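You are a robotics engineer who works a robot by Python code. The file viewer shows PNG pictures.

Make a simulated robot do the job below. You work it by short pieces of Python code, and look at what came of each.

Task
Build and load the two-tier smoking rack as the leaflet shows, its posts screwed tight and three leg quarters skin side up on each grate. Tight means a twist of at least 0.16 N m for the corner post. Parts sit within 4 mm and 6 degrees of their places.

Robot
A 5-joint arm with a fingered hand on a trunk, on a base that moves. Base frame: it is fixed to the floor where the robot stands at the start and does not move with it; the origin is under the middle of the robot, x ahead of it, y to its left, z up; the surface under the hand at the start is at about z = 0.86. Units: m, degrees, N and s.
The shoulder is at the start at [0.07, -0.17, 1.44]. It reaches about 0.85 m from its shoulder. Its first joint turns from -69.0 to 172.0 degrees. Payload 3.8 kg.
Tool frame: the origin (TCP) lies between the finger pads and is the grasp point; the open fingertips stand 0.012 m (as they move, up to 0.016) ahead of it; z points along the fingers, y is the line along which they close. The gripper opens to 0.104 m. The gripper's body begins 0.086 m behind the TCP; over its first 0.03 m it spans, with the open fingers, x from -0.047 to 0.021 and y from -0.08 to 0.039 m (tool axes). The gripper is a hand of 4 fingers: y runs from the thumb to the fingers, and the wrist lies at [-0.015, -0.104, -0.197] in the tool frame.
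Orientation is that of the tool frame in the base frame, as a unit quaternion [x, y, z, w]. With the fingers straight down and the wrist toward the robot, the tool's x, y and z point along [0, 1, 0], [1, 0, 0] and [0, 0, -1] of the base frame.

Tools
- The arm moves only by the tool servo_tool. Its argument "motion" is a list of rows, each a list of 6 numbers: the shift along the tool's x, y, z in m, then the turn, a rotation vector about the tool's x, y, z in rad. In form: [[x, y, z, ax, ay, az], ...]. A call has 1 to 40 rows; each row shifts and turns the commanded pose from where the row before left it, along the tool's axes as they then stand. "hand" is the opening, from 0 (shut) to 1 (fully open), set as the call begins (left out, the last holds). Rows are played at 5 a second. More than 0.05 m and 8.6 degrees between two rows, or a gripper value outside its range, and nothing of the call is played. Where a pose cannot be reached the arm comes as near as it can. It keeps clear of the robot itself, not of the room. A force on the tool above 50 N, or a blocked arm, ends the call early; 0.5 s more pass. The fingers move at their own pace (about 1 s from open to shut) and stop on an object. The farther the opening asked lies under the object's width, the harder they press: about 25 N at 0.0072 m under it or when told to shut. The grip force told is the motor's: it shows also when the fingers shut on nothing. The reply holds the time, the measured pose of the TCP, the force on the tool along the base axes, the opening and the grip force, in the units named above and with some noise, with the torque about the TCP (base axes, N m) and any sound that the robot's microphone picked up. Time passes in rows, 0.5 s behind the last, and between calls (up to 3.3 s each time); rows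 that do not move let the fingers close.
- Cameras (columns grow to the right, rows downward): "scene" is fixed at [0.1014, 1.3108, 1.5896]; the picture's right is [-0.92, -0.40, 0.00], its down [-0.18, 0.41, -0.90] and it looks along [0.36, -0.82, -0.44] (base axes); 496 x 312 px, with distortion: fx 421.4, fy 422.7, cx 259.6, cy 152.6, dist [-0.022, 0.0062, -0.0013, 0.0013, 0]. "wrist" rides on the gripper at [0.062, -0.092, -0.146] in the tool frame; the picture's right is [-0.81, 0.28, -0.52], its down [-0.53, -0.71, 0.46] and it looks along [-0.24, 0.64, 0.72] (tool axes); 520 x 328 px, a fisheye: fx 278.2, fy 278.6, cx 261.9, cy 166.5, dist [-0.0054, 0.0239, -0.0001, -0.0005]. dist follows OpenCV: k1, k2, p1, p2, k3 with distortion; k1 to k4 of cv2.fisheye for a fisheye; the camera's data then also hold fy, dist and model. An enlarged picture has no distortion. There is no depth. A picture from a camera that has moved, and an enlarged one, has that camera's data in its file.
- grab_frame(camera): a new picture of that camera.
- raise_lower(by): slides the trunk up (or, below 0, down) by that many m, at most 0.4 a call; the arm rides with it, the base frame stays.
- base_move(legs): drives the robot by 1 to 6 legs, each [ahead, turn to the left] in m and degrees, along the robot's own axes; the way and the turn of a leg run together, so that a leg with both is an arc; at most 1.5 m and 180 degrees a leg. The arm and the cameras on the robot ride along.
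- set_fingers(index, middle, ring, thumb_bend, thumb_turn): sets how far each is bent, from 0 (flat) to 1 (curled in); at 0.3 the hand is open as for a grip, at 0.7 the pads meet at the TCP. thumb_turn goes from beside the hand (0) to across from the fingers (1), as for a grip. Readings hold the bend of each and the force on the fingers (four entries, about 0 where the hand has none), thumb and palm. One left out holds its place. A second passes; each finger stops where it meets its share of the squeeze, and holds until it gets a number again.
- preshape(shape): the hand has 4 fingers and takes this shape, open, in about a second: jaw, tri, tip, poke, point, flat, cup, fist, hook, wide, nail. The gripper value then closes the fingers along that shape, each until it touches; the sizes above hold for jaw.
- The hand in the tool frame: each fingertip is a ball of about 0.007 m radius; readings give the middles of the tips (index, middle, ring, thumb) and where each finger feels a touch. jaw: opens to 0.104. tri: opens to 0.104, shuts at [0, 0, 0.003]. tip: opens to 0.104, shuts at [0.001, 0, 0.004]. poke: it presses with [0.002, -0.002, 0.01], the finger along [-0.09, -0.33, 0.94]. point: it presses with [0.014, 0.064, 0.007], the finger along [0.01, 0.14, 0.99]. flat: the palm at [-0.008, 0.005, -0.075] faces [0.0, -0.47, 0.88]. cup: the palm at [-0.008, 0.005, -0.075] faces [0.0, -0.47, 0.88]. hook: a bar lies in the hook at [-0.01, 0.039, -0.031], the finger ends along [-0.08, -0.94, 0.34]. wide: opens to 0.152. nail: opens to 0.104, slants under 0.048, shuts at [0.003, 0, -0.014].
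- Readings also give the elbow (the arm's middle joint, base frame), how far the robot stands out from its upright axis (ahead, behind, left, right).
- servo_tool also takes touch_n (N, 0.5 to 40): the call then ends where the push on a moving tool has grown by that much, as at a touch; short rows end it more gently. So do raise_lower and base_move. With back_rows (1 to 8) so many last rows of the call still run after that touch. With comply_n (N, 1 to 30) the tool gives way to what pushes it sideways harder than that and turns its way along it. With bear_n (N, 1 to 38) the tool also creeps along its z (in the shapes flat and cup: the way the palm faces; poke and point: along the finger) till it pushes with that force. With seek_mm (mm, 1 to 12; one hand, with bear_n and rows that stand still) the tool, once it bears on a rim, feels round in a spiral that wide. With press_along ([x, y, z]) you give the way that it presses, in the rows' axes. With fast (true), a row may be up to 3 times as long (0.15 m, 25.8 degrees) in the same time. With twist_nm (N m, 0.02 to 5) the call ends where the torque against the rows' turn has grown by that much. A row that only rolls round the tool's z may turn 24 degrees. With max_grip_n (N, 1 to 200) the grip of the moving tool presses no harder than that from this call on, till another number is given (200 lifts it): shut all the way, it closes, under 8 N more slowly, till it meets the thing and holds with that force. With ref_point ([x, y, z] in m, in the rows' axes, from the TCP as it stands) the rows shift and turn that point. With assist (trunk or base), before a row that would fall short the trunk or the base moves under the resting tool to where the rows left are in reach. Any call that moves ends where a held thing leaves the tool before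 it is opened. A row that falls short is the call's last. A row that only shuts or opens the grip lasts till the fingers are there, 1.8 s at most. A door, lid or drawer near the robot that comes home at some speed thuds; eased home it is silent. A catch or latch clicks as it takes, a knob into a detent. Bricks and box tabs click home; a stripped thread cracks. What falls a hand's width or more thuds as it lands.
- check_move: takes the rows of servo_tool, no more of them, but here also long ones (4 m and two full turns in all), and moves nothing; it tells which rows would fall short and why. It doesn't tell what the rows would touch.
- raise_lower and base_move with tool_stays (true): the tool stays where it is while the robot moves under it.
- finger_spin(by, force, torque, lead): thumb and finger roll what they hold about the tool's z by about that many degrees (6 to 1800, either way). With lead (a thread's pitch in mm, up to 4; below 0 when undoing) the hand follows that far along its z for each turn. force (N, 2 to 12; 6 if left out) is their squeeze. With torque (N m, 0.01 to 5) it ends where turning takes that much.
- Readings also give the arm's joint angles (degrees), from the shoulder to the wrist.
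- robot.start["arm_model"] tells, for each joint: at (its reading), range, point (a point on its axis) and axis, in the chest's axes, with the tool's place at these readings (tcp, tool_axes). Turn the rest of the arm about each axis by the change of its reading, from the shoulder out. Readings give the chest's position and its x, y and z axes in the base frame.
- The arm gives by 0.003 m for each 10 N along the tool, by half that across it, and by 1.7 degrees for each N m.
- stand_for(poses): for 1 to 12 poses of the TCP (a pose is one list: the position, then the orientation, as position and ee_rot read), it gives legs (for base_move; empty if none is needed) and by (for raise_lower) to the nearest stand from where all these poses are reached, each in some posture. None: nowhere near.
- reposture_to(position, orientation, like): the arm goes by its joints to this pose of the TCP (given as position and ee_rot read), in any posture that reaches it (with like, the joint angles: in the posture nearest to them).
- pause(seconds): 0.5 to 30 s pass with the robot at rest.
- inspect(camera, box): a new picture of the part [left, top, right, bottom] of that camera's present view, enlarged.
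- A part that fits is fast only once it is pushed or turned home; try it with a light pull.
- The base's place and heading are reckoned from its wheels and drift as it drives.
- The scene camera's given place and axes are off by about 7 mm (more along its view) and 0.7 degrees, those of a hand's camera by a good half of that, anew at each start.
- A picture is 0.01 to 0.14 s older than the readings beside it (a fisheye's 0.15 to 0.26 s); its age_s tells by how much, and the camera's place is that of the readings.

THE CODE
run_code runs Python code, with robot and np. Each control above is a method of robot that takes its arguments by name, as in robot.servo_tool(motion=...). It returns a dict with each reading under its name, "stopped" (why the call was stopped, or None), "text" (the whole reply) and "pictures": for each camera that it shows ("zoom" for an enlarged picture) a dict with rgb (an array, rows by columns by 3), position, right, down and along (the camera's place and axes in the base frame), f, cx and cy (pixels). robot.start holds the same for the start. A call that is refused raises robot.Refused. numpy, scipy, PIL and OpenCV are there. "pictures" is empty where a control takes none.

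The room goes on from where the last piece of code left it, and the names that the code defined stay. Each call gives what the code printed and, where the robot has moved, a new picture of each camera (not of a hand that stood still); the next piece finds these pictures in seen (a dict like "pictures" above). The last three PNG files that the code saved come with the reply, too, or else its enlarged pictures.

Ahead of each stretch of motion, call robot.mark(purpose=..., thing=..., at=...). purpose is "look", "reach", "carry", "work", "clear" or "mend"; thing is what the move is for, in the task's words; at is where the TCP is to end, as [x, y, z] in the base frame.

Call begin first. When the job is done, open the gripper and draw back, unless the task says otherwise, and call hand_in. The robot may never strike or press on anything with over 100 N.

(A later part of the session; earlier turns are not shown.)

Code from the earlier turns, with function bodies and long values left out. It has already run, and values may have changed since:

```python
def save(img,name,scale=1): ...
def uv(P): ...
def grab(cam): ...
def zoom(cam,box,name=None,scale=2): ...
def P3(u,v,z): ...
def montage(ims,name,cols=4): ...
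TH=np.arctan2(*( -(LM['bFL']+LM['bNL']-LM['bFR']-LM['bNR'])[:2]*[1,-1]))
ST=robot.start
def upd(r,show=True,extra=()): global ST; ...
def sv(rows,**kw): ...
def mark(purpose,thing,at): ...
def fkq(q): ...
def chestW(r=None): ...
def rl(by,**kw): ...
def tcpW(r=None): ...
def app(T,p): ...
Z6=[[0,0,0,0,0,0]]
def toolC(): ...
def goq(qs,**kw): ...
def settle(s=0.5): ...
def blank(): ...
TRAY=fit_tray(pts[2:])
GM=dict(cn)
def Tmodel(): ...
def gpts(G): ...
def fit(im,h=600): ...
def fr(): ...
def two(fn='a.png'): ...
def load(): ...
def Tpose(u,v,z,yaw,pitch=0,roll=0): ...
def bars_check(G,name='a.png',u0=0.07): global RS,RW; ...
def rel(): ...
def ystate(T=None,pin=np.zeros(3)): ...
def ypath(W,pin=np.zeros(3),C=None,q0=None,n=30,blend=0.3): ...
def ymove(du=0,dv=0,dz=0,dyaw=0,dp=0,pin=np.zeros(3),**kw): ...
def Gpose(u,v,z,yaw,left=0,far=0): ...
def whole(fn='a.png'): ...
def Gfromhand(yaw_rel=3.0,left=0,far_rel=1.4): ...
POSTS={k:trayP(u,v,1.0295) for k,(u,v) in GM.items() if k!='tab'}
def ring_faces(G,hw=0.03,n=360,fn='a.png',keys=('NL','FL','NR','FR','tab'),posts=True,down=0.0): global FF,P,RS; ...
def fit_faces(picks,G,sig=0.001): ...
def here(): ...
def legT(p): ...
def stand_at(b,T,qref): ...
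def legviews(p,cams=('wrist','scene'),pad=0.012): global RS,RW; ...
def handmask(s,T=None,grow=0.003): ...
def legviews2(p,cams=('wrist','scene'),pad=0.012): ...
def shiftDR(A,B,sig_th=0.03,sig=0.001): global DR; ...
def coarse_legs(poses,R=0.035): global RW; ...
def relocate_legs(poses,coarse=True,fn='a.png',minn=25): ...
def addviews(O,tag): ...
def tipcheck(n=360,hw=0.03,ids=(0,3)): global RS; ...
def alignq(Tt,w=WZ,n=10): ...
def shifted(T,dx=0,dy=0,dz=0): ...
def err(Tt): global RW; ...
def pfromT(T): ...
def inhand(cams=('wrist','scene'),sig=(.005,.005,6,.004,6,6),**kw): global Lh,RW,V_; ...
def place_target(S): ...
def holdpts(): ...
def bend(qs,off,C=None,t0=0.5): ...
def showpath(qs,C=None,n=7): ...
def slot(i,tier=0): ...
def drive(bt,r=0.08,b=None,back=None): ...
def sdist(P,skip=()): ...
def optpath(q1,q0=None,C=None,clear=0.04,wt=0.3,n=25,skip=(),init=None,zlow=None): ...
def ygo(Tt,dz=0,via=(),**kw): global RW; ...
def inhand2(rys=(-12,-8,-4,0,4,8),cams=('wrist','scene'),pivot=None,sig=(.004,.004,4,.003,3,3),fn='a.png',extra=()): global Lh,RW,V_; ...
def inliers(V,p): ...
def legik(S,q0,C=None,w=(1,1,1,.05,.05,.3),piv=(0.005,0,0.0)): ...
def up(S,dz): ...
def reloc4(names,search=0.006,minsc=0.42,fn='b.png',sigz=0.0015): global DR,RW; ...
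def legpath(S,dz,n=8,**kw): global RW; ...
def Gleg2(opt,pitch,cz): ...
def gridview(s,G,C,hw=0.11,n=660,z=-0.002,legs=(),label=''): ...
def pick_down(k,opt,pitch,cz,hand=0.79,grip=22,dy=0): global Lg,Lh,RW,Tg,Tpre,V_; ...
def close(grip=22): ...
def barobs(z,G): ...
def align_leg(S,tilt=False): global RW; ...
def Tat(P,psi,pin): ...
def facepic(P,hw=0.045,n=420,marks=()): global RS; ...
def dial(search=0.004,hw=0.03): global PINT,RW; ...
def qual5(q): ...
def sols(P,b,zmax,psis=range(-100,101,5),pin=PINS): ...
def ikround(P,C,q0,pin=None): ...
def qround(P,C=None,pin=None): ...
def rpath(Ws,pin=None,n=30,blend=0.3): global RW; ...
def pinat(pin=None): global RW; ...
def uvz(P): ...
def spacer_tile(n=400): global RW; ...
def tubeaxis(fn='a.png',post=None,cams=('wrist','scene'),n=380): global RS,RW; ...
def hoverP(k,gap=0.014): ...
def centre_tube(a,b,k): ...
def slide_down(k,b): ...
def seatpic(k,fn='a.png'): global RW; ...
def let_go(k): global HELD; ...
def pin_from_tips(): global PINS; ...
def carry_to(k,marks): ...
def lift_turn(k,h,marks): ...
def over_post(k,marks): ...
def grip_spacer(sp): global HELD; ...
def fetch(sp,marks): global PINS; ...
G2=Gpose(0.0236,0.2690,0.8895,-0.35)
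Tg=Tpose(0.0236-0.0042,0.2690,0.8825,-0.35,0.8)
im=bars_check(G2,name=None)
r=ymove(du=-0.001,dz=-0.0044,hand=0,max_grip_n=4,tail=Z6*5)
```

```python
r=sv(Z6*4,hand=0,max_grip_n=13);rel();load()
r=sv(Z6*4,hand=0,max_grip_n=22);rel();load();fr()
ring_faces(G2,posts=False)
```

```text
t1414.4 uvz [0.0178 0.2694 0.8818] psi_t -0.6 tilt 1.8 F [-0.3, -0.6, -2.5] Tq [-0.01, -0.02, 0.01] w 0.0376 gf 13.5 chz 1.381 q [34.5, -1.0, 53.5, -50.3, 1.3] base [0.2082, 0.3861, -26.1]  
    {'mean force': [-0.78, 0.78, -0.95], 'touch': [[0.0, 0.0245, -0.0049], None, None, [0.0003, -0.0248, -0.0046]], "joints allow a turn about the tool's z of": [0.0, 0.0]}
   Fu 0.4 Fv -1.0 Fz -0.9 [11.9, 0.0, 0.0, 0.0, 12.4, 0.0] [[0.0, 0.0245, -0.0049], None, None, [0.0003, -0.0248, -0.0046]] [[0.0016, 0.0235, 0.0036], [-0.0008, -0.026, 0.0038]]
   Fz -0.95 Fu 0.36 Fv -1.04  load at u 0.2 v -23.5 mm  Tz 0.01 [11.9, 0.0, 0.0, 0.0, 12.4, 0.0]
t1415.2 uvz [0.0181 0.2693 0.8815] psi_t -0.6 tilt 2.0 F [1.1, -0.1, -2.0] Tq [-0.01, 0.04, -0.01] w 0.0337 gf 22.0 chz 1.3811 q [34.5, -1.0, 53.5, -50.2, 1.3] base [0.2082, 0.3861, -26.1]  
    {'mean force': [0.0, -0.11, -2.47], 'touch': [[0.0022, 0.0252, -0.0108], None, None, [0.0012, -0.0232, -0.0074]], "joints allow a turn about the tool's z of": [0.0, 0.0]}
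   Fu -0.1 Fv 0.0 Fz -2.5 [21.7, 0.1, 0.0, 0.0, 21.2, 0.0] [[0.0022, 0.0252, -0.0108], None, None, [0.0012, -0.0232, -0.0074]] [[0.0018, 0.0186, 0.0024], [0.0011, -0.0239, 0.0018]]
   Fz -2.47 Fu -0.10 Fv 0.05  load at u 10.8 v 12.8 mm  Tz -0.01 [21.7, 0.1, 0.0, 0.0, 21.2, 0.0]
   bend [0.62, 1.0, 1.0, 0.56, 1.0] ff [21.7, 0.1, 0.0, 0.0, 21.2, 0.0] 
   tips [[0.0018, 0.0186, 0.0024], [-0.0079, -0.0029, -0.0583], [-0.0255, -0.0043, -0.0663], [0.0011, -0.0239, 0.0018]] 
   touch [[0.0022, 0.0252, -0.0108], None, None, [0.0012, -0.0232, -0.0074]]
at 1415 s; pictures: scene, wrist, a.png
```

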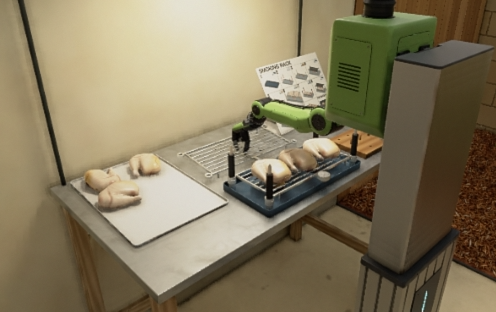

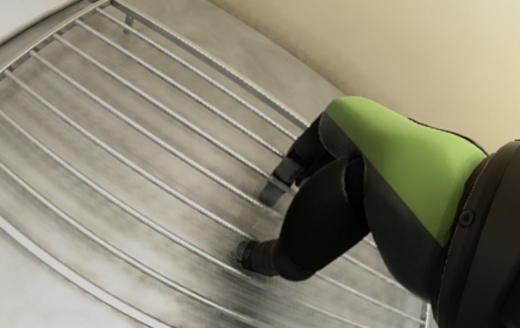

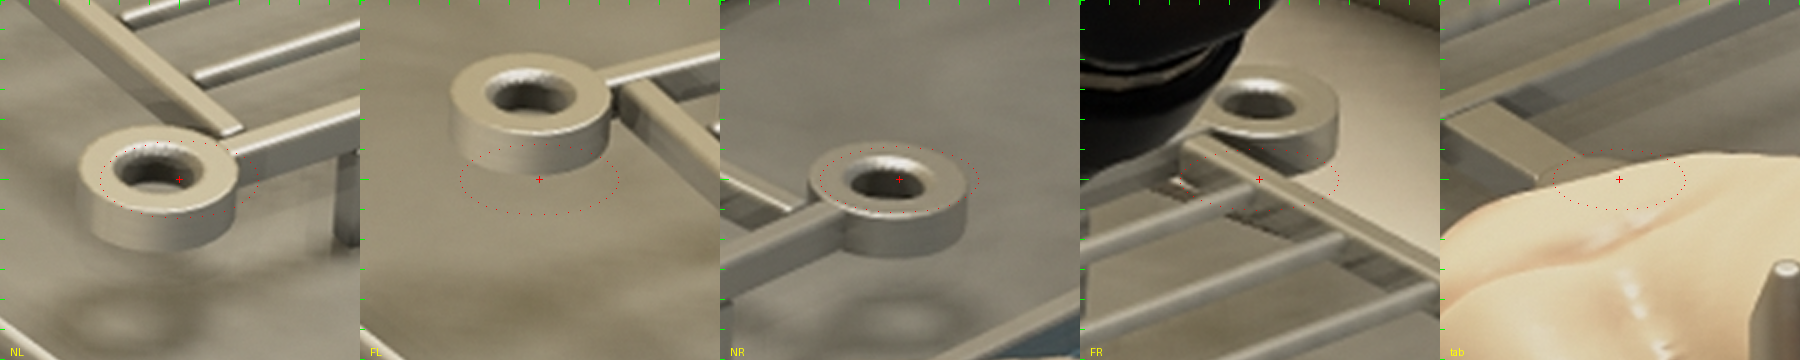

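```python
mark('work','second grate',P3(0.018,0.269,0.8815))
for i in range(4):
    r=upd(robot.set_fingers(ring=0.815),show=False);print(ST['bend'],ST['finger forces'],ST['fingertips'][2],ST['touch'])
    if ST['bend'][2]<0.83: break
settle();load();fr();two()
```

```text
[0.62, 1.0, 0.94, 0.56, 1.0] [23.1, 0.1, 0.0, 0.1, 23.5, 0.1] [-0.0263, -0.005, -0.0525] [[0.0019, 0.025, -0.0111], None, None, [0.0017, -0.0223, -0.0076]]
[0.62, 1.0, 0.9, 0.56, 1.0] [23.2, 0.0, 0.1, 0.0, 23.4, 0.1] [-0.0249, -0.0114, -0.0447] [[0.0018, 0.0251, -0.0107], None, None, [0.0005, -0.0232, -0.0084]]
[0.62, 1.0, 0.87, 0.56, 1.0] [23.2, 0.0, 0.0, 0.1, 23.5, 0.1] [-0.0253, -0.0127, -0.038] [[0.0016, 0.025, -0.0115], None, None, [0.0013, -0.0239, -0.0073]]
[0.62, 1.0, 0.83, 0.56, 1.0] [23.1, 0.0, 0.0, 0.0, 23.6, 0.1] [-0.0249, -0.0132, -0.0292] [[0.0013, 0.0253, -0.0104], None, None, [0.001, -0.0225, -0.0073]]
   Fz -3.03 Fu -0.04 Fv 0.21  load at u -0.0 v 0.0 mm  Tz -0.01 [23.1, 0.0, 0.1, 0.1, 23.4, 0.1]
   bend [0.62, 1.0, 0.83, 0.56, 1.0] ff [23.1, 0.0, 0.1, 0.1, 23.4, 0.1] 
   tips [[0.0018, 0.0186, 0.0024], [-0.0079, -0.0029, -0.0583], [-0.025, -0.013, -0.0286], [0.0, -0.0232, 0.002]] 
   touch [[0.0019, 0.0243, -0.0109], None, None, [0.0002, -0.0232, -0.0082]]
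at 1419 s; pictures: scene, wrist, a.png
```

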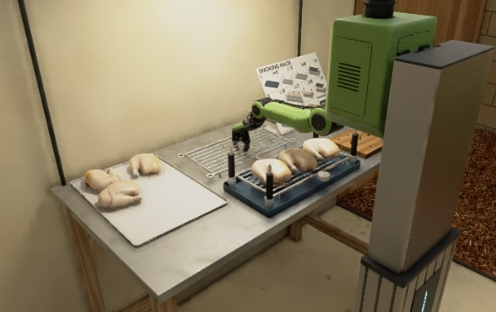

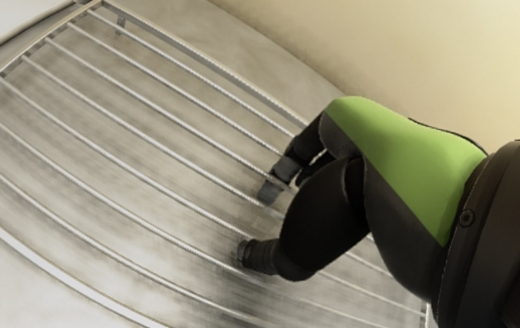

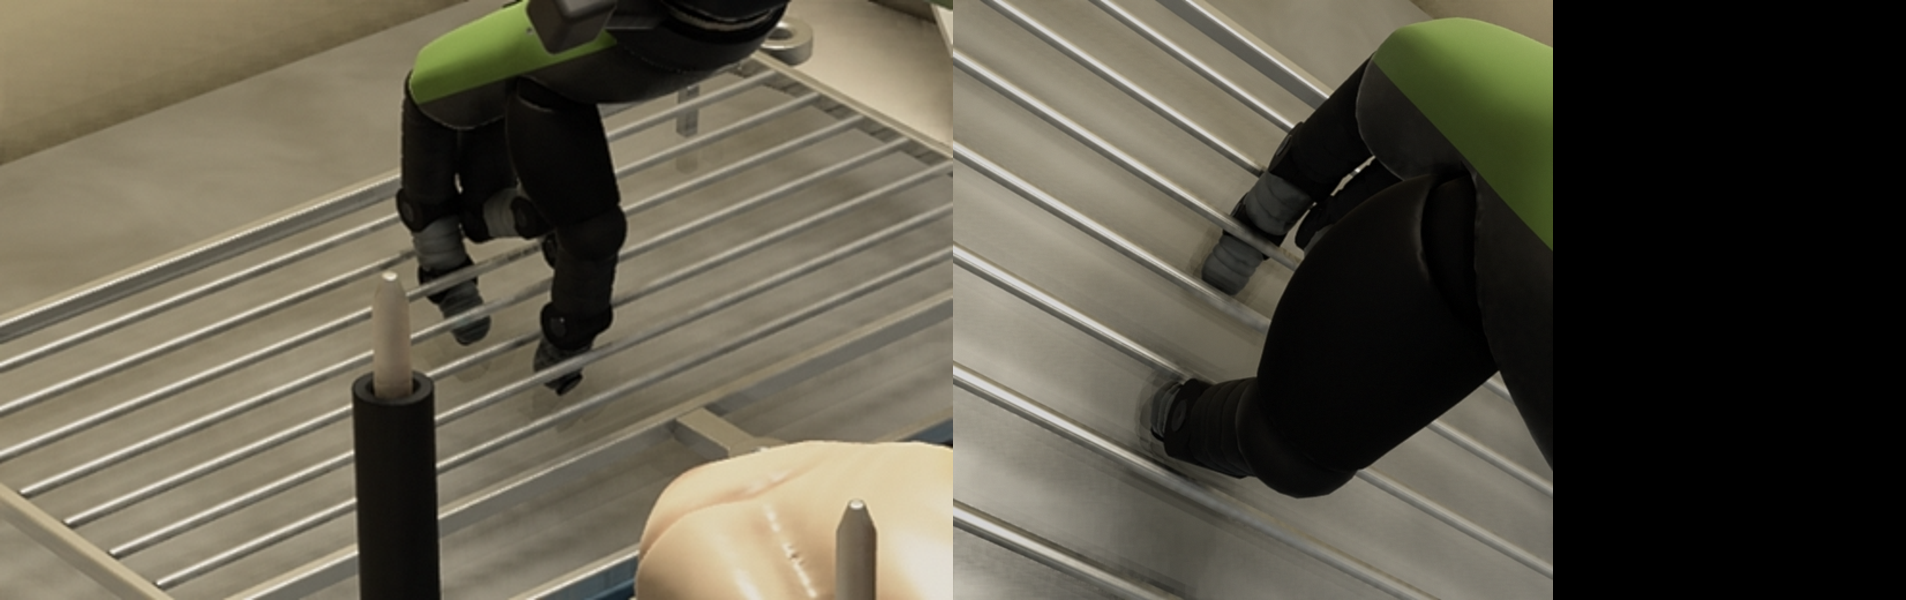

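```python
r=upd(robot.set_fingers(ring=0.818),show=False);print(ST['bend'],ST['finger forces'],ST['fingertips'][2],ST['touch'])
mark('carry','second grate',P3(-0.001,0.0,0.991))
r=rl(0.03);print(r['stopped']);settle();load();fr()
RW=grab('wrist');Gh=Gfromhand(yaw_rel=0.3,far_rel=2);ring_faces(Gh,posts=False)
```

```text
[0.55, 1.0, 0.81, 0.58, 1.0] [16.6, 0.0, 4.6, 0.1, 17.6, 0.0] [-0.0255, -0.0131, -0.0235] [[0.0006, 0.03, -0.0087], None, [-0.0277, 0.0043, -0.0128], [0.0017, -0.0178, -0.0081]]
t1421.6 uvz [0.0183 0.2701 0.9125] psi_t -0.6 tilt 1.7 F [0.0, 0.2, -9.1] Tq [-0.07, 0.05, -0.01] w 0.0301 gf 16.6 chz 1.4103 q [34.4, -1.0, 54.3, -50.9, 1.3] base [0.2081, 0.3861, -26.1]  
    {'touch': [[0.0011, 0.0307, -0.0099], None, [-0.0267, 0.0037, -0.0134], [0.0015, -0.0169, -0.0089]]}
None
   Fz -8.91 Fu 0.02 Fv 0.02  load at u 6.0 v 2.1 mm  Tz -0.05 [14.8, 0.0, 2.0, 0.0, 17.4, 0.1]
   bend [0.53, 1.0, 0.82, 0.59, 1.0] ff [14.8, 0.0, 2.0, 0.0, 17.4, 0.1] 
   tips [[-0.0002, 0.0295, 0.0033], [-0.0079, -0.0029, -0.0583], [-0.0233, -0.0133, -0.0232], [0.0023, -0.0157, 0.0006]] 
   touch [[0.0009, 0.0327, -0.01], None, [-0.0275, 0.0052, -0.0123], [0.0008, -0.0157, -0.0087]]
at 1422 s; pictures: scene, wrist, a.png
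```

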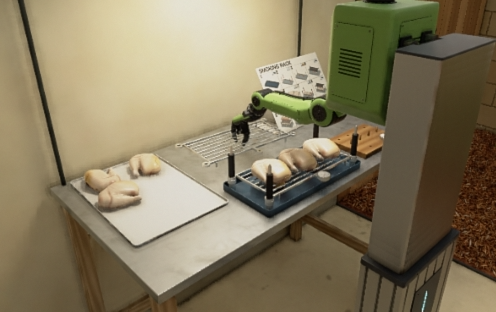

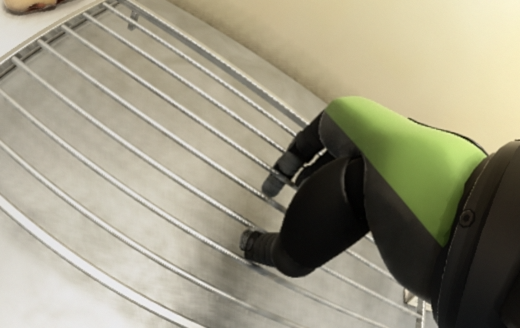

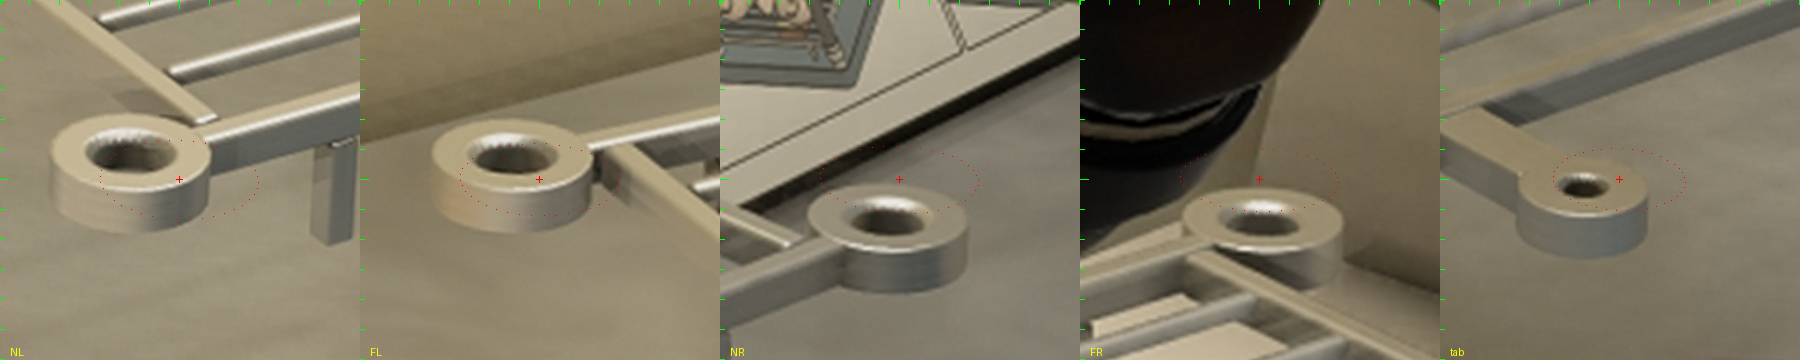

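```python
Gn=fit_faces({'NL':(131,151),'FL':(152,153),'NR':(168,216),'FR':(183,215),'tab':(143,185)},Gh,sig=0.002)
def gstate(G):
    c=uv(G[:2,3]);x=G[:3,0];y=G[:3,1]
    print('   grate uvz',np.round(np.r_[c,G[2,3]],4),'yaw %.2f left-up %.2f far-up %.2f'%(np.degrees(np.arctan2(x[1],x[0])-TH),np.degrees(np.arcsin(y[2])),np.degrees(np.arcsin(x[2]))))
gstate(Gn);gstate(Gh);print(ystate(tcpW()))
settle(1.0);load();fr();blank()
```

```text
centre [0.0217 0.2804 0.9285] yaw -1.59 left up 1.09 far up 2.28
   rms mm 0.06 sd mm [0.7 1.3 0.7]
   ring - post (u,v,z mm) {'NL': [22.0, 287.5, -100.5], 'FL': [16.1, 287.3, -93.5], 'FR': [16.4, 273.5, -101.5], 'NR': [22.3, 273.7, -108.5]}
   grate uvz [0.0217 0.2804 0.9285] yaw -1.59 left-up 1.09 far-up 2.28
   grate uvz [0.0184 0.2783 0.9292] yaw -0.30 left-up 0.00 far-up 2.71
[ 0.0179  0.2699  0.9147 -0.5967  0.7074]
   Fz -9.18 Fu -0.26 Fv 0.05  load at u 12.2 v 0.1 mm  Tz -0.01 [13.0, 0.1, 2.8, 0.1, 21.1, 0.0]
   bend [0.51, 1.0, 0.82, 0.6, 1.0] ff [13.0, 0.1, 2.8, 0.1, 21.1, 0.0] 
   tips [[0.0, 0.0308, 0.004], [-0.0079, -0.0029, -0.0583], [-0.0241, -0.0156, -0.0248], [0.0008, -0.0152, -0.0001]] 
   touch [[0.0013, 0.0332, -0.0099], None, [-0.0277, 0.0069, -0.0159], [0.0014, -0.0149, -0.0081]]
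at 1423 s; pictures: scene, wrist, z.png
```

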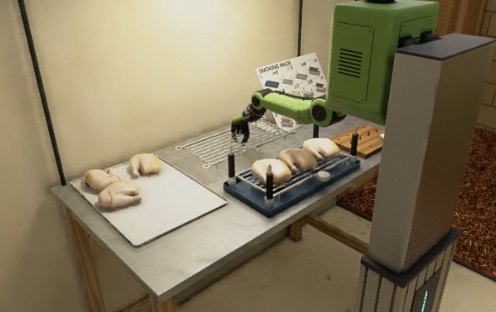

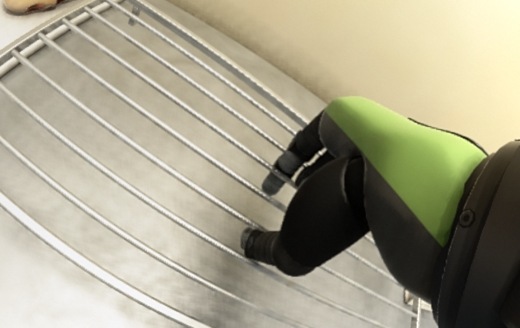

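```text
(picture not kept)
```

```python
for i in range(2):
    settle(1.0);load();fr()
RS=grab('scene');RW=grab('wrist');two()
```

```text
Fz -9.24 Fu -0.05 Fv 0.07  load at u 2.9 v 5.8 mm  Tz -0.01 [11.5, 0.0, 1.3, 0.1, 21.1, 0.1]
   bend [0.5, 1.0, 0.8, 0.6, 1.0] ff [11.5, 0.0, 1.3, 0.1, 21.1, 0.1] 
   tips [[0.0011, 0.0318, 0.0049], [-0.0079, -0.0029, -0.0583], [-0.0253, -0.0109, -0.0203], [0.0016, -0.0132, 0.0016]] 
   touch [[0.0018, 0.034, -0.01], None, [-0.0273, 0.0077, -0.0115], [0.0009, -0.0143, -0.0079]]
   Fz -9.05 Fu -0.00 Fv 0.11  load at u 0.4 v 8.4 mm  Tz -0.06 [12.0, 0.0, 1.8, 0.0, 21.3, 0.0]
   bend [0.5, 1.0, 0.81, 0.6, 1.0] ff [12.0, 0.0, 1.8, 0.0, 21.3, 0.0] 
   tips [[0.0009, 0.0333, 0.0031], [-0.0079, -0.0029, -0.0583], [-0.0246, -0.0127, -0.022], [0.0016, -0.0132, 0.0016]] 
   touch [[0.0019, 0.0335, -0.0099], None, [-0.0264, 0.0082, -0.0144], [0.0019, -0.013, -0.0075]]
at 1425 s; pictures: scene, wrist, a.png
```

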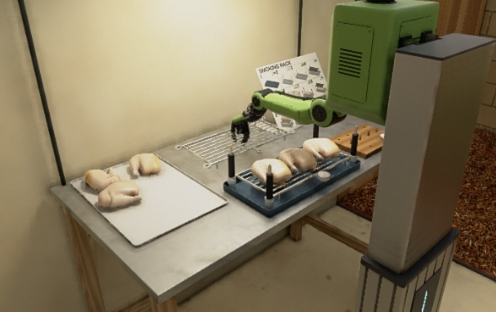

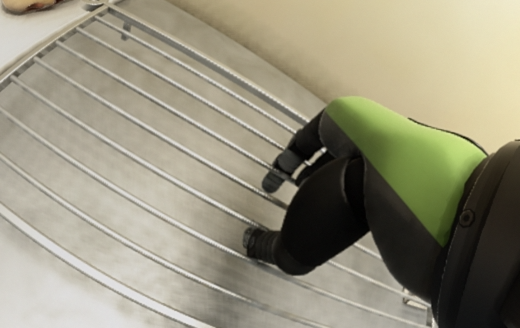

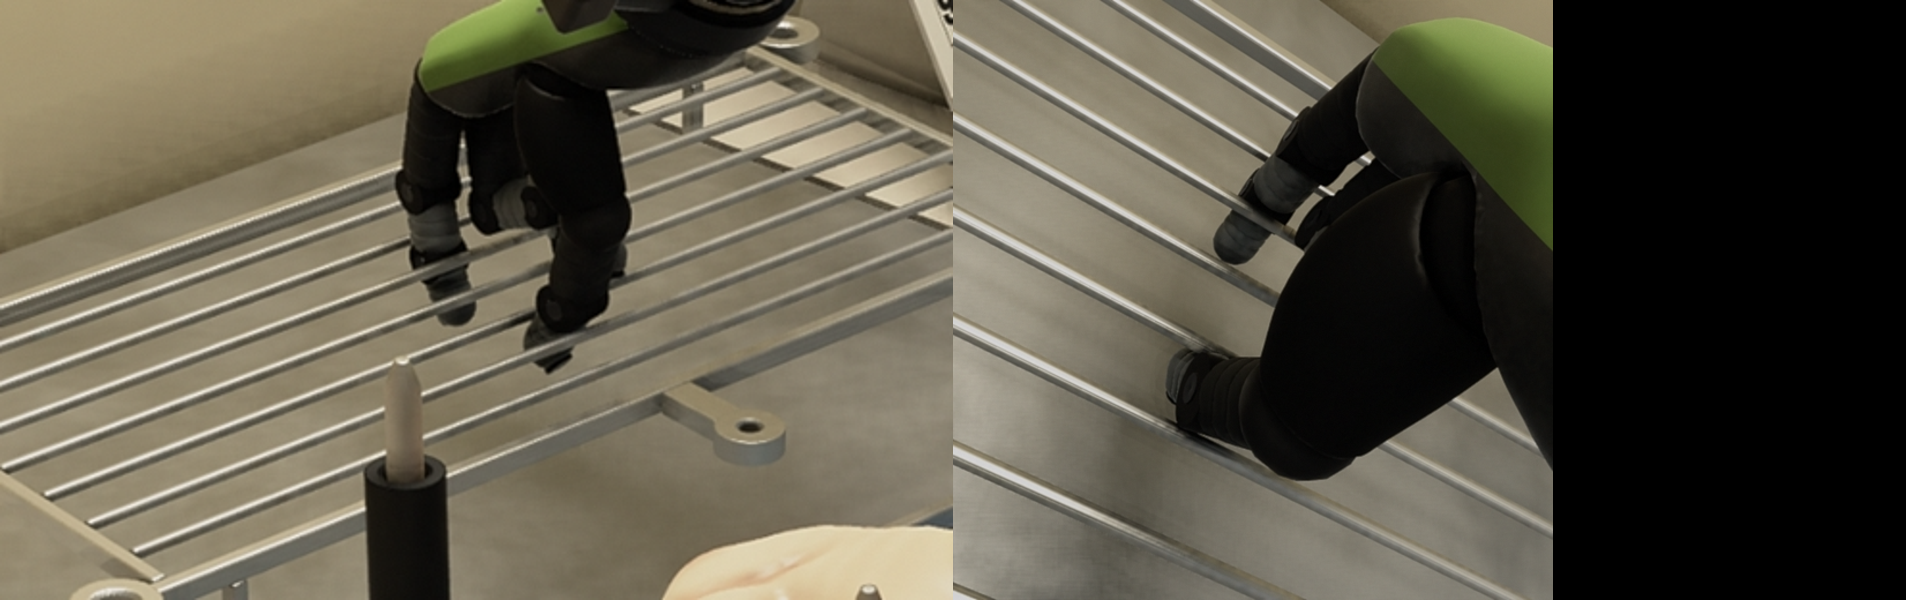

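```python
ring_faces(Gn,posts=False)
```

```text
at 1425 s; pictures: a.png
```

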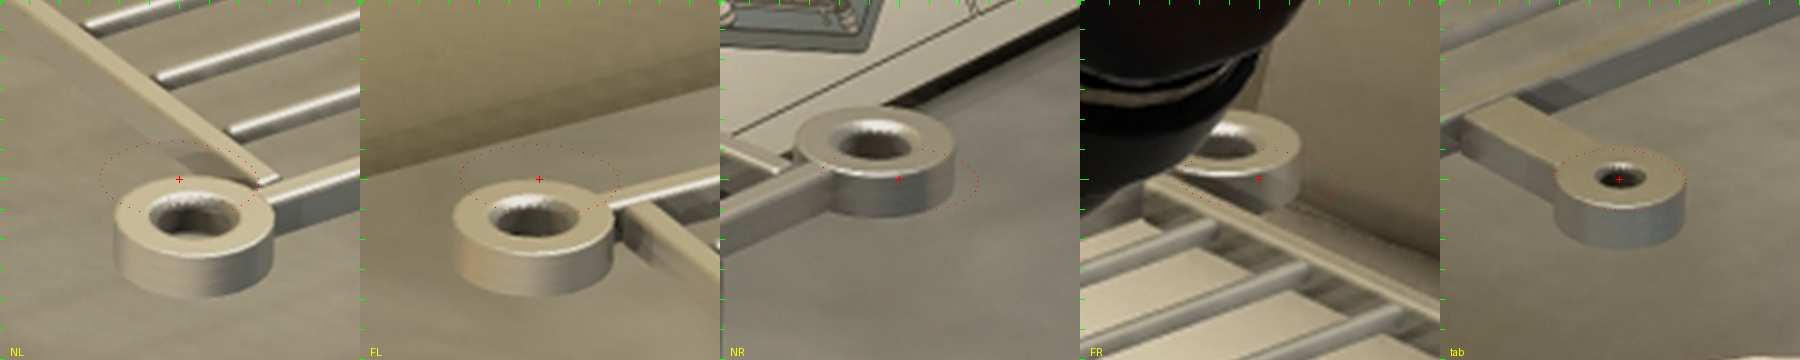

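```python
Gn=fit_faces({'NL':(195,214),'FL':(173,216),'NR':(156,141),'FR':(141,142),'tab':(180,176)},Gn,sig=0.002);gstate(Gn)
RW=grab('wrist');GIN=np.linalg.inv(toolC())@Gn;print(np.round(GIN,4))
r=rl(1.485-ST['chest position'][2]);print(r['stopped']);load();fr()
print(POSTS,GM,TRAY)
blank()
```

```text
centre [0.0221 0.2828 0.9281] yaw -0.28 left up -0.34 far up 2.55
   rms mm 0.05 sd mm [0.7 1.3 0.7]
   ring - post (u,v,z mm) {'NL': [20.5, 285.3, -106.6], 'FL': [18.6, 285.1, -98.7], 'FR': [18.6, 280.4, -96.2], 'NR': [20.5, 280.6, -104.1]}
   grate uvz [0.0221 0.2828 0.9281] yaw -0.28 left-up -0.34 far-up 2.55
[[ 0.0057  0.9993  0.0366  0.0037]
 [ 0.9996 -0.0047 -0.0295  0.0124]
 [-0.0293  0.0367 -0.9989 -0.0131]
 [ 0.      0.      0.      1.    ]]
t1426.6 uvz [0.0182 0.2695 0.9897] psi_t -0.6 tilt 2.0 F [-0.3, -0.2, -9.4] Tq [-0.02, 0.09, -0.02] w 0.032 gf 17.4 chz 1.4852 q [34.3, -0.9, 54.2, -50.6, 1.5] base [0.2081, 0.3861, -26.1]  
    {'touch': [[0.0006, 0.035, -0.0104], None, [-0.0245, 0.01, -0.0142], [0.0015, -0.0131, -0.0082]]}
None
Traceback (most recent call last):
  File "code350", line 3, in <module>
    r=rl(1.485-ST['chest position'][2]);print(r['stopped']);load();fr()
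                                                            ~~~~^^
  File "code167", line 2, in load
    F=np.array(ST['mean force']);Tq=np.array(ST['wrist_torque']);D=DR[:3,:3];F=D@F;Tq=D@Tq
               ~~^^^^^^^^^^^^^^
KeyError: 'mean force'
at 1427 s; pictures: scene, wrist
```

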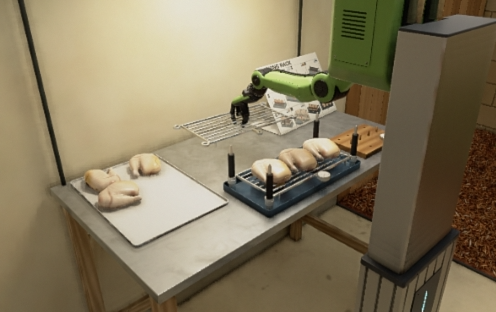

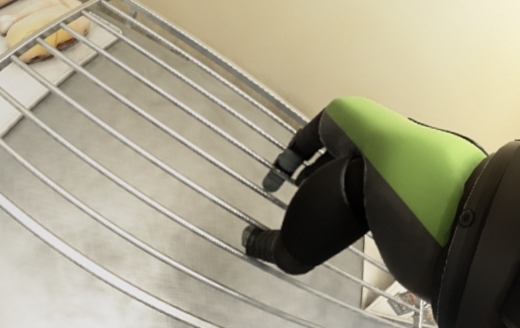

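```python
fr();print({k:np.round(np.r_[uv(v[:2]),v[2]],4).tolist() for k,v in POSTS.items()},GM,TRAY)
RW=grab('wrist');Gc=toolC()@GIN;gstate(Gc)
pc=np.mean([POSTS[k] for k in POSTS],0);print(uv(pc[:2]))
def gtarget(z,far=0.0):
    # tool pose such that grate is over the posts
    Gt=Gpose(*uv(pc[:2]),z,TRAY[2],0,far);return Gt@np.linalg.inv(GIN)
Tt=gtarget(1.06);print(ystate(Tt))
w=ystate(Tt)+ystate()-ystate(toolC());w0=ystate()
via=np.r_[w0[0],w0[1]-0.03,w[2]+0.003,(w0[3]+w[3])/2,(w0[4]+w[4])/2]
qs=ypath([via,w],n=40)
C=chestW()
for q in qs[::3].tolist()+[qs[-1]]:
    G=C@fkq(np.array(q))@np.linalg.inv(Tmodel())@toolC()@GIN;P_=gpts(G)
    print(np.round(q,1),{k:np.round([uv(P_[k][:2])[1],P_[k][2]],3).tolist() for k in P_})
ring_faces(Gc,posts=False)
```

```text
bend [0.49, 1.0, 0.81, 0.6, 1.0] ff [11.2, 0.0, 2.7, 0.0, 21.5, 0.1] 
   tips [[-0.0001, 0.0318, 0.0039], [-0.0079, -0.0029, -0.0583], [-0.0261, -0.0109, -0.0221], [0.0016, -0.0132, 0.0016]] 
   touch [[0.0006, 0.035, -0.0104], None, [-0.0245, 0.01, -0.0142], [0.0015, -0.0131, -0.0082]]
{'NL': [0.212, -0.0893, 1.0295], 'FL': [0.2131, 0.0867, 1.0295], 'FR': [-0.2069, 0.0892, 1.0295], 'NR': [-0.208, -0.0868, 1.0295]} {'NL': (0.21, -0.088), 'FL': (0.21, 0.088), 'FR': (-0.21, 0.088), 'NR': (-0.21, -0.088), 'tab': (0, -0.125)} [ 0.0026 -0.      0.0059]
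   grate uvz [0.0202 0.282  1.0015] yaw -0.25 left-up -0.43 far-up 2.45
[ 0.0026 -0.    ]
[-0.0006 -0.0129  1.0472 -0.2617 -1.6926]
[ 34.3  -0.9  54.2 -50.6   1.5] {'NL': [0.195, 0.996], 'FL': [0.371, 1.004], 'FR': [0.369, 1.007], 'NR': [0.193, 0.999], 'tab': [0.157, 0.996]}
[ 31.8  -0.9  63.2 -57.5   1.4] {'NL': [0.184, 1.019], 'FL': [0.36, 1.025], 'FR': [0.359, 1.028], 'NR': [0.183, 1.022], 'tab': [0.146, 1.019]}
[ 29.9  -1.   70.8 -63.7   1.4] {'NL': [0.173, 1.041], 'FL': [0.349, 1.046], 'FR': [0.347, 1.049], 'NR': [0.171, 1.044], 'tab': [0.135, 1.041]}
[ 27.4  -1.   77.8 -68.6   1.3] {'NL': [0.156, 1.055], 'FL': [0.332, 1.059], 'FR': [0.331, 1.062], 'NR': [0.155, 1.058], 'tab': [0.119, 1.056]}
[ 23.9  -0.9  84.6 -71.9   1.2] {'NL': [0.135, 1.059], 'FL': [0.311, 1.062], 'FR': [0.31, 1.067], 'NR': [0.134, 1.063], 'tab': [0.097, 1.06]}
[ 19.8  -0.8  90.9 -74.3   1. ] {'NL': [0.11, 1.058], 'FL': [0.286, 1.061], 'FR': [0.285, 1.067], 'NR': [0.109, 1.064], 'tab': [0.073, 1.06]}
[ 15.9  -0.7  96.8 -76.4   0.9] {'NL': [0.085, 1.058], 'FL': [0.261, 1.06], 'FR': [0.261, 1.067], 'NR': [0.085, 1.064], 'tab': [0.048, 1.06]}
[ 12.   -0.6 102.2 -78.1   0.8] {'NL': [0.06, 1.057], 'FL': [0.236, 1.059], 'FR': [0.236, 1.067], 'NR': [0.06, 1.065], 'tab': [0.023, 1.06]}
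[  8.1  -0.4 107.4 -79.4   0.7] {'NL': [0.036, 1.056], 'FL': [0.212, 1.058], 'FR': [0.211, 1.067], 'NR': [0.035, 1.065], 'tab': [-0.002, 1.06]}
[  4.2  -0.2 112.2 -80.5   0.6] {'NL': [0.011, 1.055], 'FL': [0.187, 1.056], 'FR': [0.187, 1.067], 'NR': [0.011, 1.066], 'tab': [-0.026, 1.06]}
[  0.3  -0.  116.8 -81.2   0.6] {'NL': [-0.014, 1.054], 'FL': [0.162, 1.055], 'FR': [0.162, 1.068], 'NR': [-0.014, 1.067], 'tab': [-0.051, 1.06]}
[ -3.8   0.2 121.1 -81.6   0.6] {'NL': [-0.039, 1.053], 'FL': [0.137, 1.054], 'FR': [0.137, 1.068], 'NR': [-0.039, 1.067], 'tab': [-0.076, 1.06]}
[ -7.9   0.5 125.1 -81.7   0.6] {'NL': [-0.064, 1.052], 'FL': [0.112, 1.052], 'FR': [0.113, 1.068], 'NR': [-0.063, 1.068], 'tab': [-0.1, 1.06]}
[-12.1   0.8 128.8 -81.3   0.7] {'NL': [-0.088, 1.051], 'FL': [0.088, 1.051], 'FR': [0.088, 1.069], 'NR': [-0.088, 1.069], 'tab': [-0.125, 1.06]}
[-12.1   0.8 128.8 -81.3   0.7] {'NL': [-0.088, 1.051], 'FL': [0.088, 1.051], 'FR': [0.088, 1.069], 'NR': [-0.088, 1.069], 'tab': [-0.125, 1.06]}
at 1427 s; pictures: a.png
```

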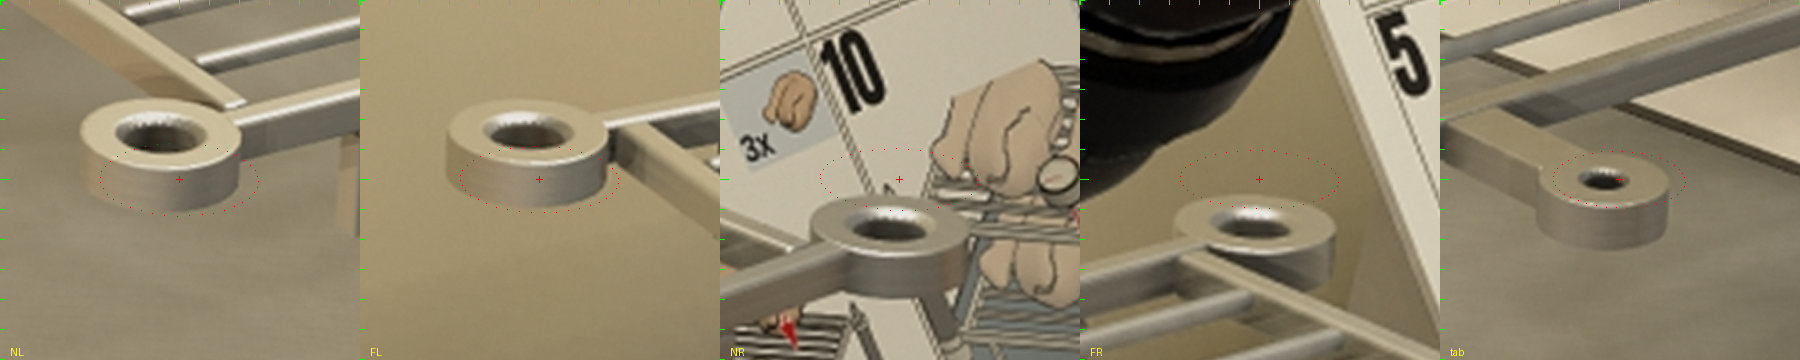

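```python
w=ystate(gtarget(1.062))+ystate()-ystate(toolC());via[2]=w[2]+0.004
qs=ypath([via,w],n=60)
r=goq(qs,step=0.016);print(r['stopped']);settle();load();fr()
RW=grab('wrist');Gc=toolC()@GIN;gstate(Gc);ring_faces(Gc,hw=0.04)
```

```text
t1432.0 uvz [ 0.0008 -0.0133  1.046 ] psi_t -0.4 tilt 1.7 F [0.3, -0.6, -9.1] Tq [-0.03, 0.1, 0.02] w 0.0322 gf 17.1 chz 1.486 q [-12.3, 0.8, 128.7, -81.0, 0.7] base [0.2082, 0.3861, -26.1]  
    {'touch': [[0.0012, 0.035, -0.0087], None, [-0.0254, 0.0095, -0.0148], [0.0009, -0.0126, -0.0079]], "joints allow a turn about the tool's z of": [0.0, 0.0]}
None
   Fz -8.59 Fu 0.07 Fv -0.15  load at u 9.3 v 8.4 mm  Tz 0.00 [11.5, 0.0, 2.2, 0.0, 19.8, 0.0]
   bend [0.49, 1.0, 0.8, 0.61, 1.0] ff [11.5, 0.0, 2.2, 0.0, 19.8, 0.0] 
   tips [[-0.0001, 0.0335, 0.0033], [-0.0079, -0.0029, -0.0583], [-0.0261, -0.0109, -0.0221], [0.0027, -0.0144, 0.0003]] 
   touch [[0.0014, 0.0354, -0.0096], None, [-0.0254, 0.0104, -0.0157], [0.0011, -0.0134, -0.0083]]
   grate uvz [ 0.0039 -0.001   1.0593] yaw 0.09 left-up -2.37 far-up 0.11
at 1433 s; pictures: scene, wrist, a.png
```

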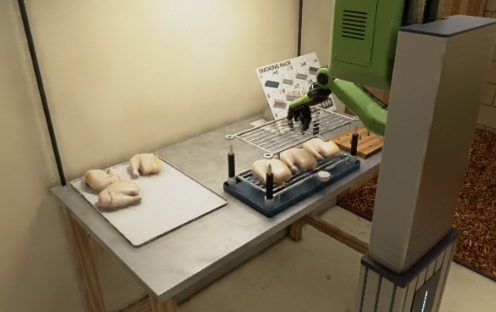

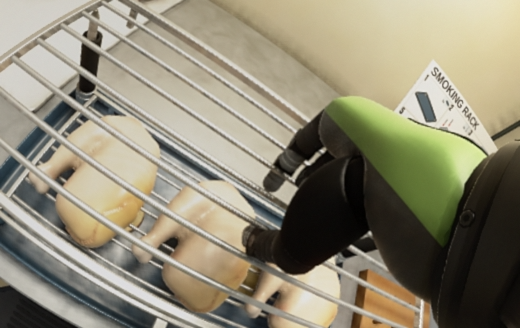

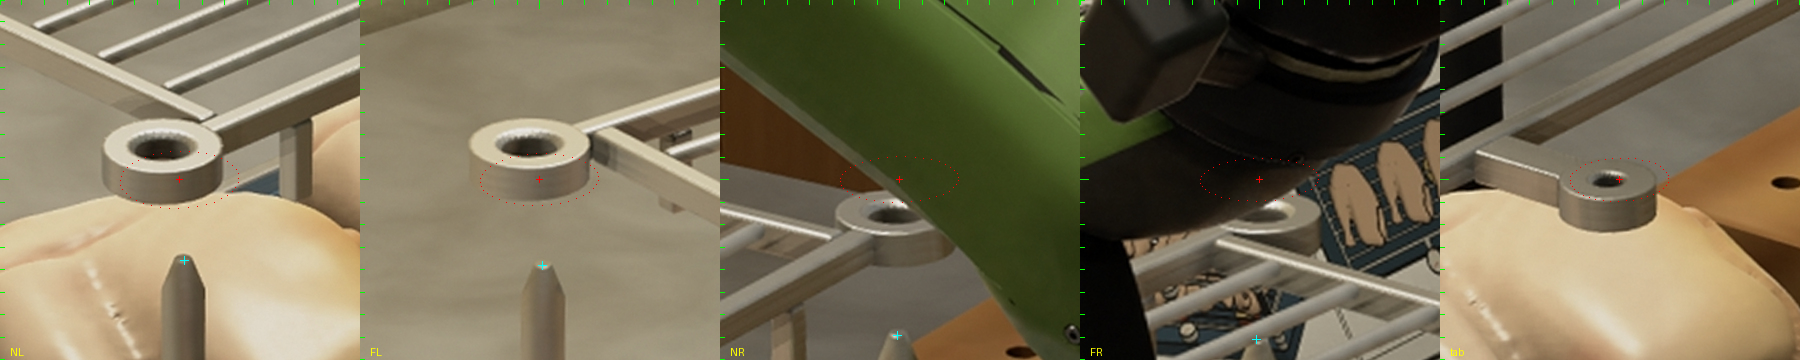

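```python
Gn=fit_faces({'NL':(162,143),'FL':(169,142),'NR':(175,213),'FR':(181,214),'tab':(168,179)},Gc,sig=0.0015);gstate(Gn)
GIN2=np.linalg.inv(toolC())@Gn;print(np.round(GIN2,4))
z=zoom('wrist',[40,0,200,110]);save(z['rgb'],'b.png',1.5)
im=bars_check(Gn,name='a.png')
```

```text
centre [0.0041 0.0014 1.0591] yaw -0.45 left up -0.21 far up -0.04
   rms mm 0.09 sd mm [0.5 1.3 0.6]
   ring - post (u,v,z mm) {'NL': [2.8, 4.3, 28.9], 'FL': [0.3, 4.3, 28.8], 'FR': [0.3, -1.5, 30.3], 'NR': [2.8, -1.5, 30.4]}
   grate uvz [0.0041 0.0014 1.0591] yaw -0.45 left-up -0.21 far-up -0.04
[[-0.0037  1.     -0.0011  0.0039]
 [ 0.9996  0.0036 -0.0266  0.0148]
 [-0.0266 -0.0012 -0.9996 -0.0129]
 [ 0.      0.      0.      1.    ]]
tips in grate frame (v,u,z) mm [array([ 18.3,  -3.9, -16.7]), array([-29.5,  -1.3, -12.4])]
at 1433 s; pictures: b.png, a.png
```

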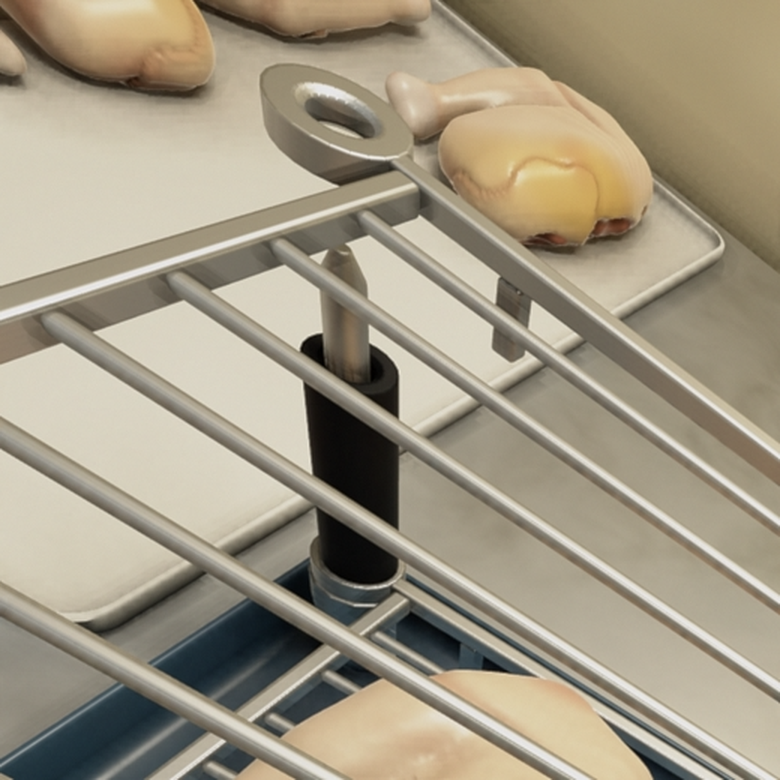

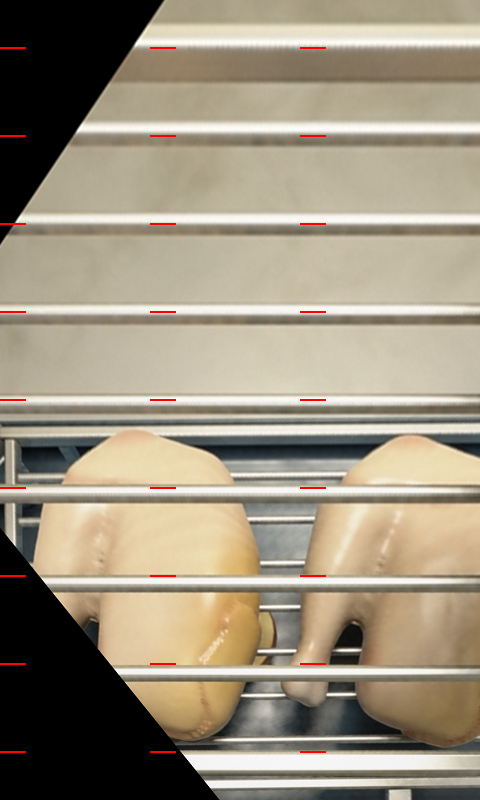

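```python
r=ymove(du=-0.0015,dv=-0.0014,dz=-0.012,dyaw=0.8,pin=GIN2[:3,3]);print(r['stopped']);settle();load()
RW=grab('wrist');Gc=toolC()@GIN2;gstate(Gc);ring_faces(Gc,hw=0.03)
```

```text
t1433.2 uvz [-0.0004 -0.0152  1.035 ] psi_t 0.6 tilt 2.1 F [0.8, 0.1, -9.8] Tq [-0.01, 0.04, -0.05] w 0.0321 gf 15.3 chz 1.4861 q [-13.0, 0.8, 126.9, -78.6, -0.6] base [0.2082, 0.3861, -26.1]  
    {'touch': [[0.0013, 0.0348, -0.01], None, None, [0.0004, -0.0136, -0.0079]], "joints allow a turn about the tool's z of": [0.0, 0.0]}
None
   Fz -9.41 Fu 0.61 Fv 0.24  load at u 12.8 v 6.8 mm  Tz -0.05 [11.9, 0.0, 2.4, 0.0, 20.0, 0.1]
   grate uvz [ 0.0024 -0.      1.0477] yaw 0.47 left-up -1.01 far-up -0.26
at 1434 s; pictures: scene, wrist, a.png
```

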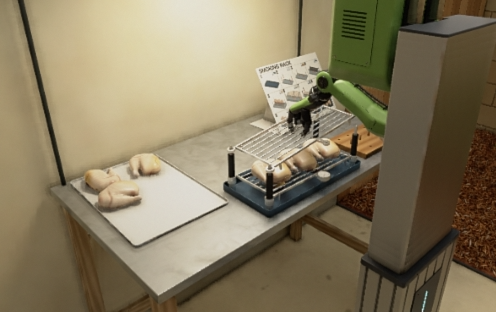

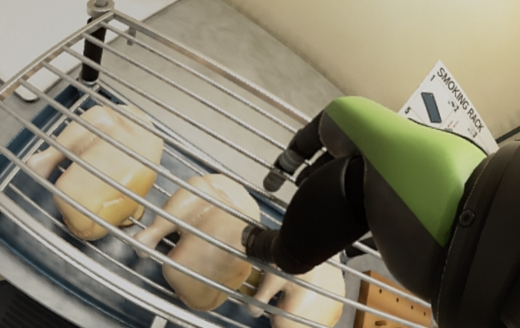

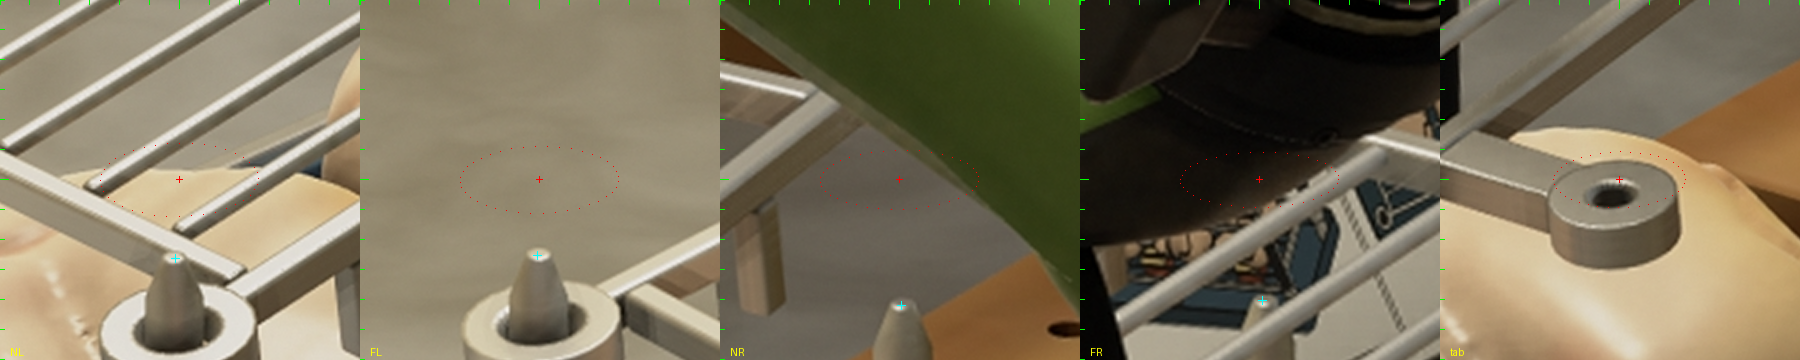

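```python
fr();RS=grab('scene');RW=grab('wrist')
Gt=Gpose(0.0035,0,1.046,0.4,-8.3,0);ring_faces(Gt,hw=0.04);whole('b.png');two('c.png')
```

```text
bend [0.49, 1.0, 0.82, 0.61, 1.0] ff [11.9, 0.0, 2.4, 0.0, 20.0, 0.1] 
   tips [[-0.0001, 0.0335, 0.0033], [-0.0079, -0.0029, -0.0583], [-0.0238, -0.0155, -0.0228], [0.0021, -0.0131, 0.0009]] 
   touch [[0.0024, 0.0354, -0.0093], None, [-0.0282, 0.0094, -0.0158], [0.0023, -0.0135, -0.0082]]
at 1434 s; pictures: a.png, b.png, c.png
```

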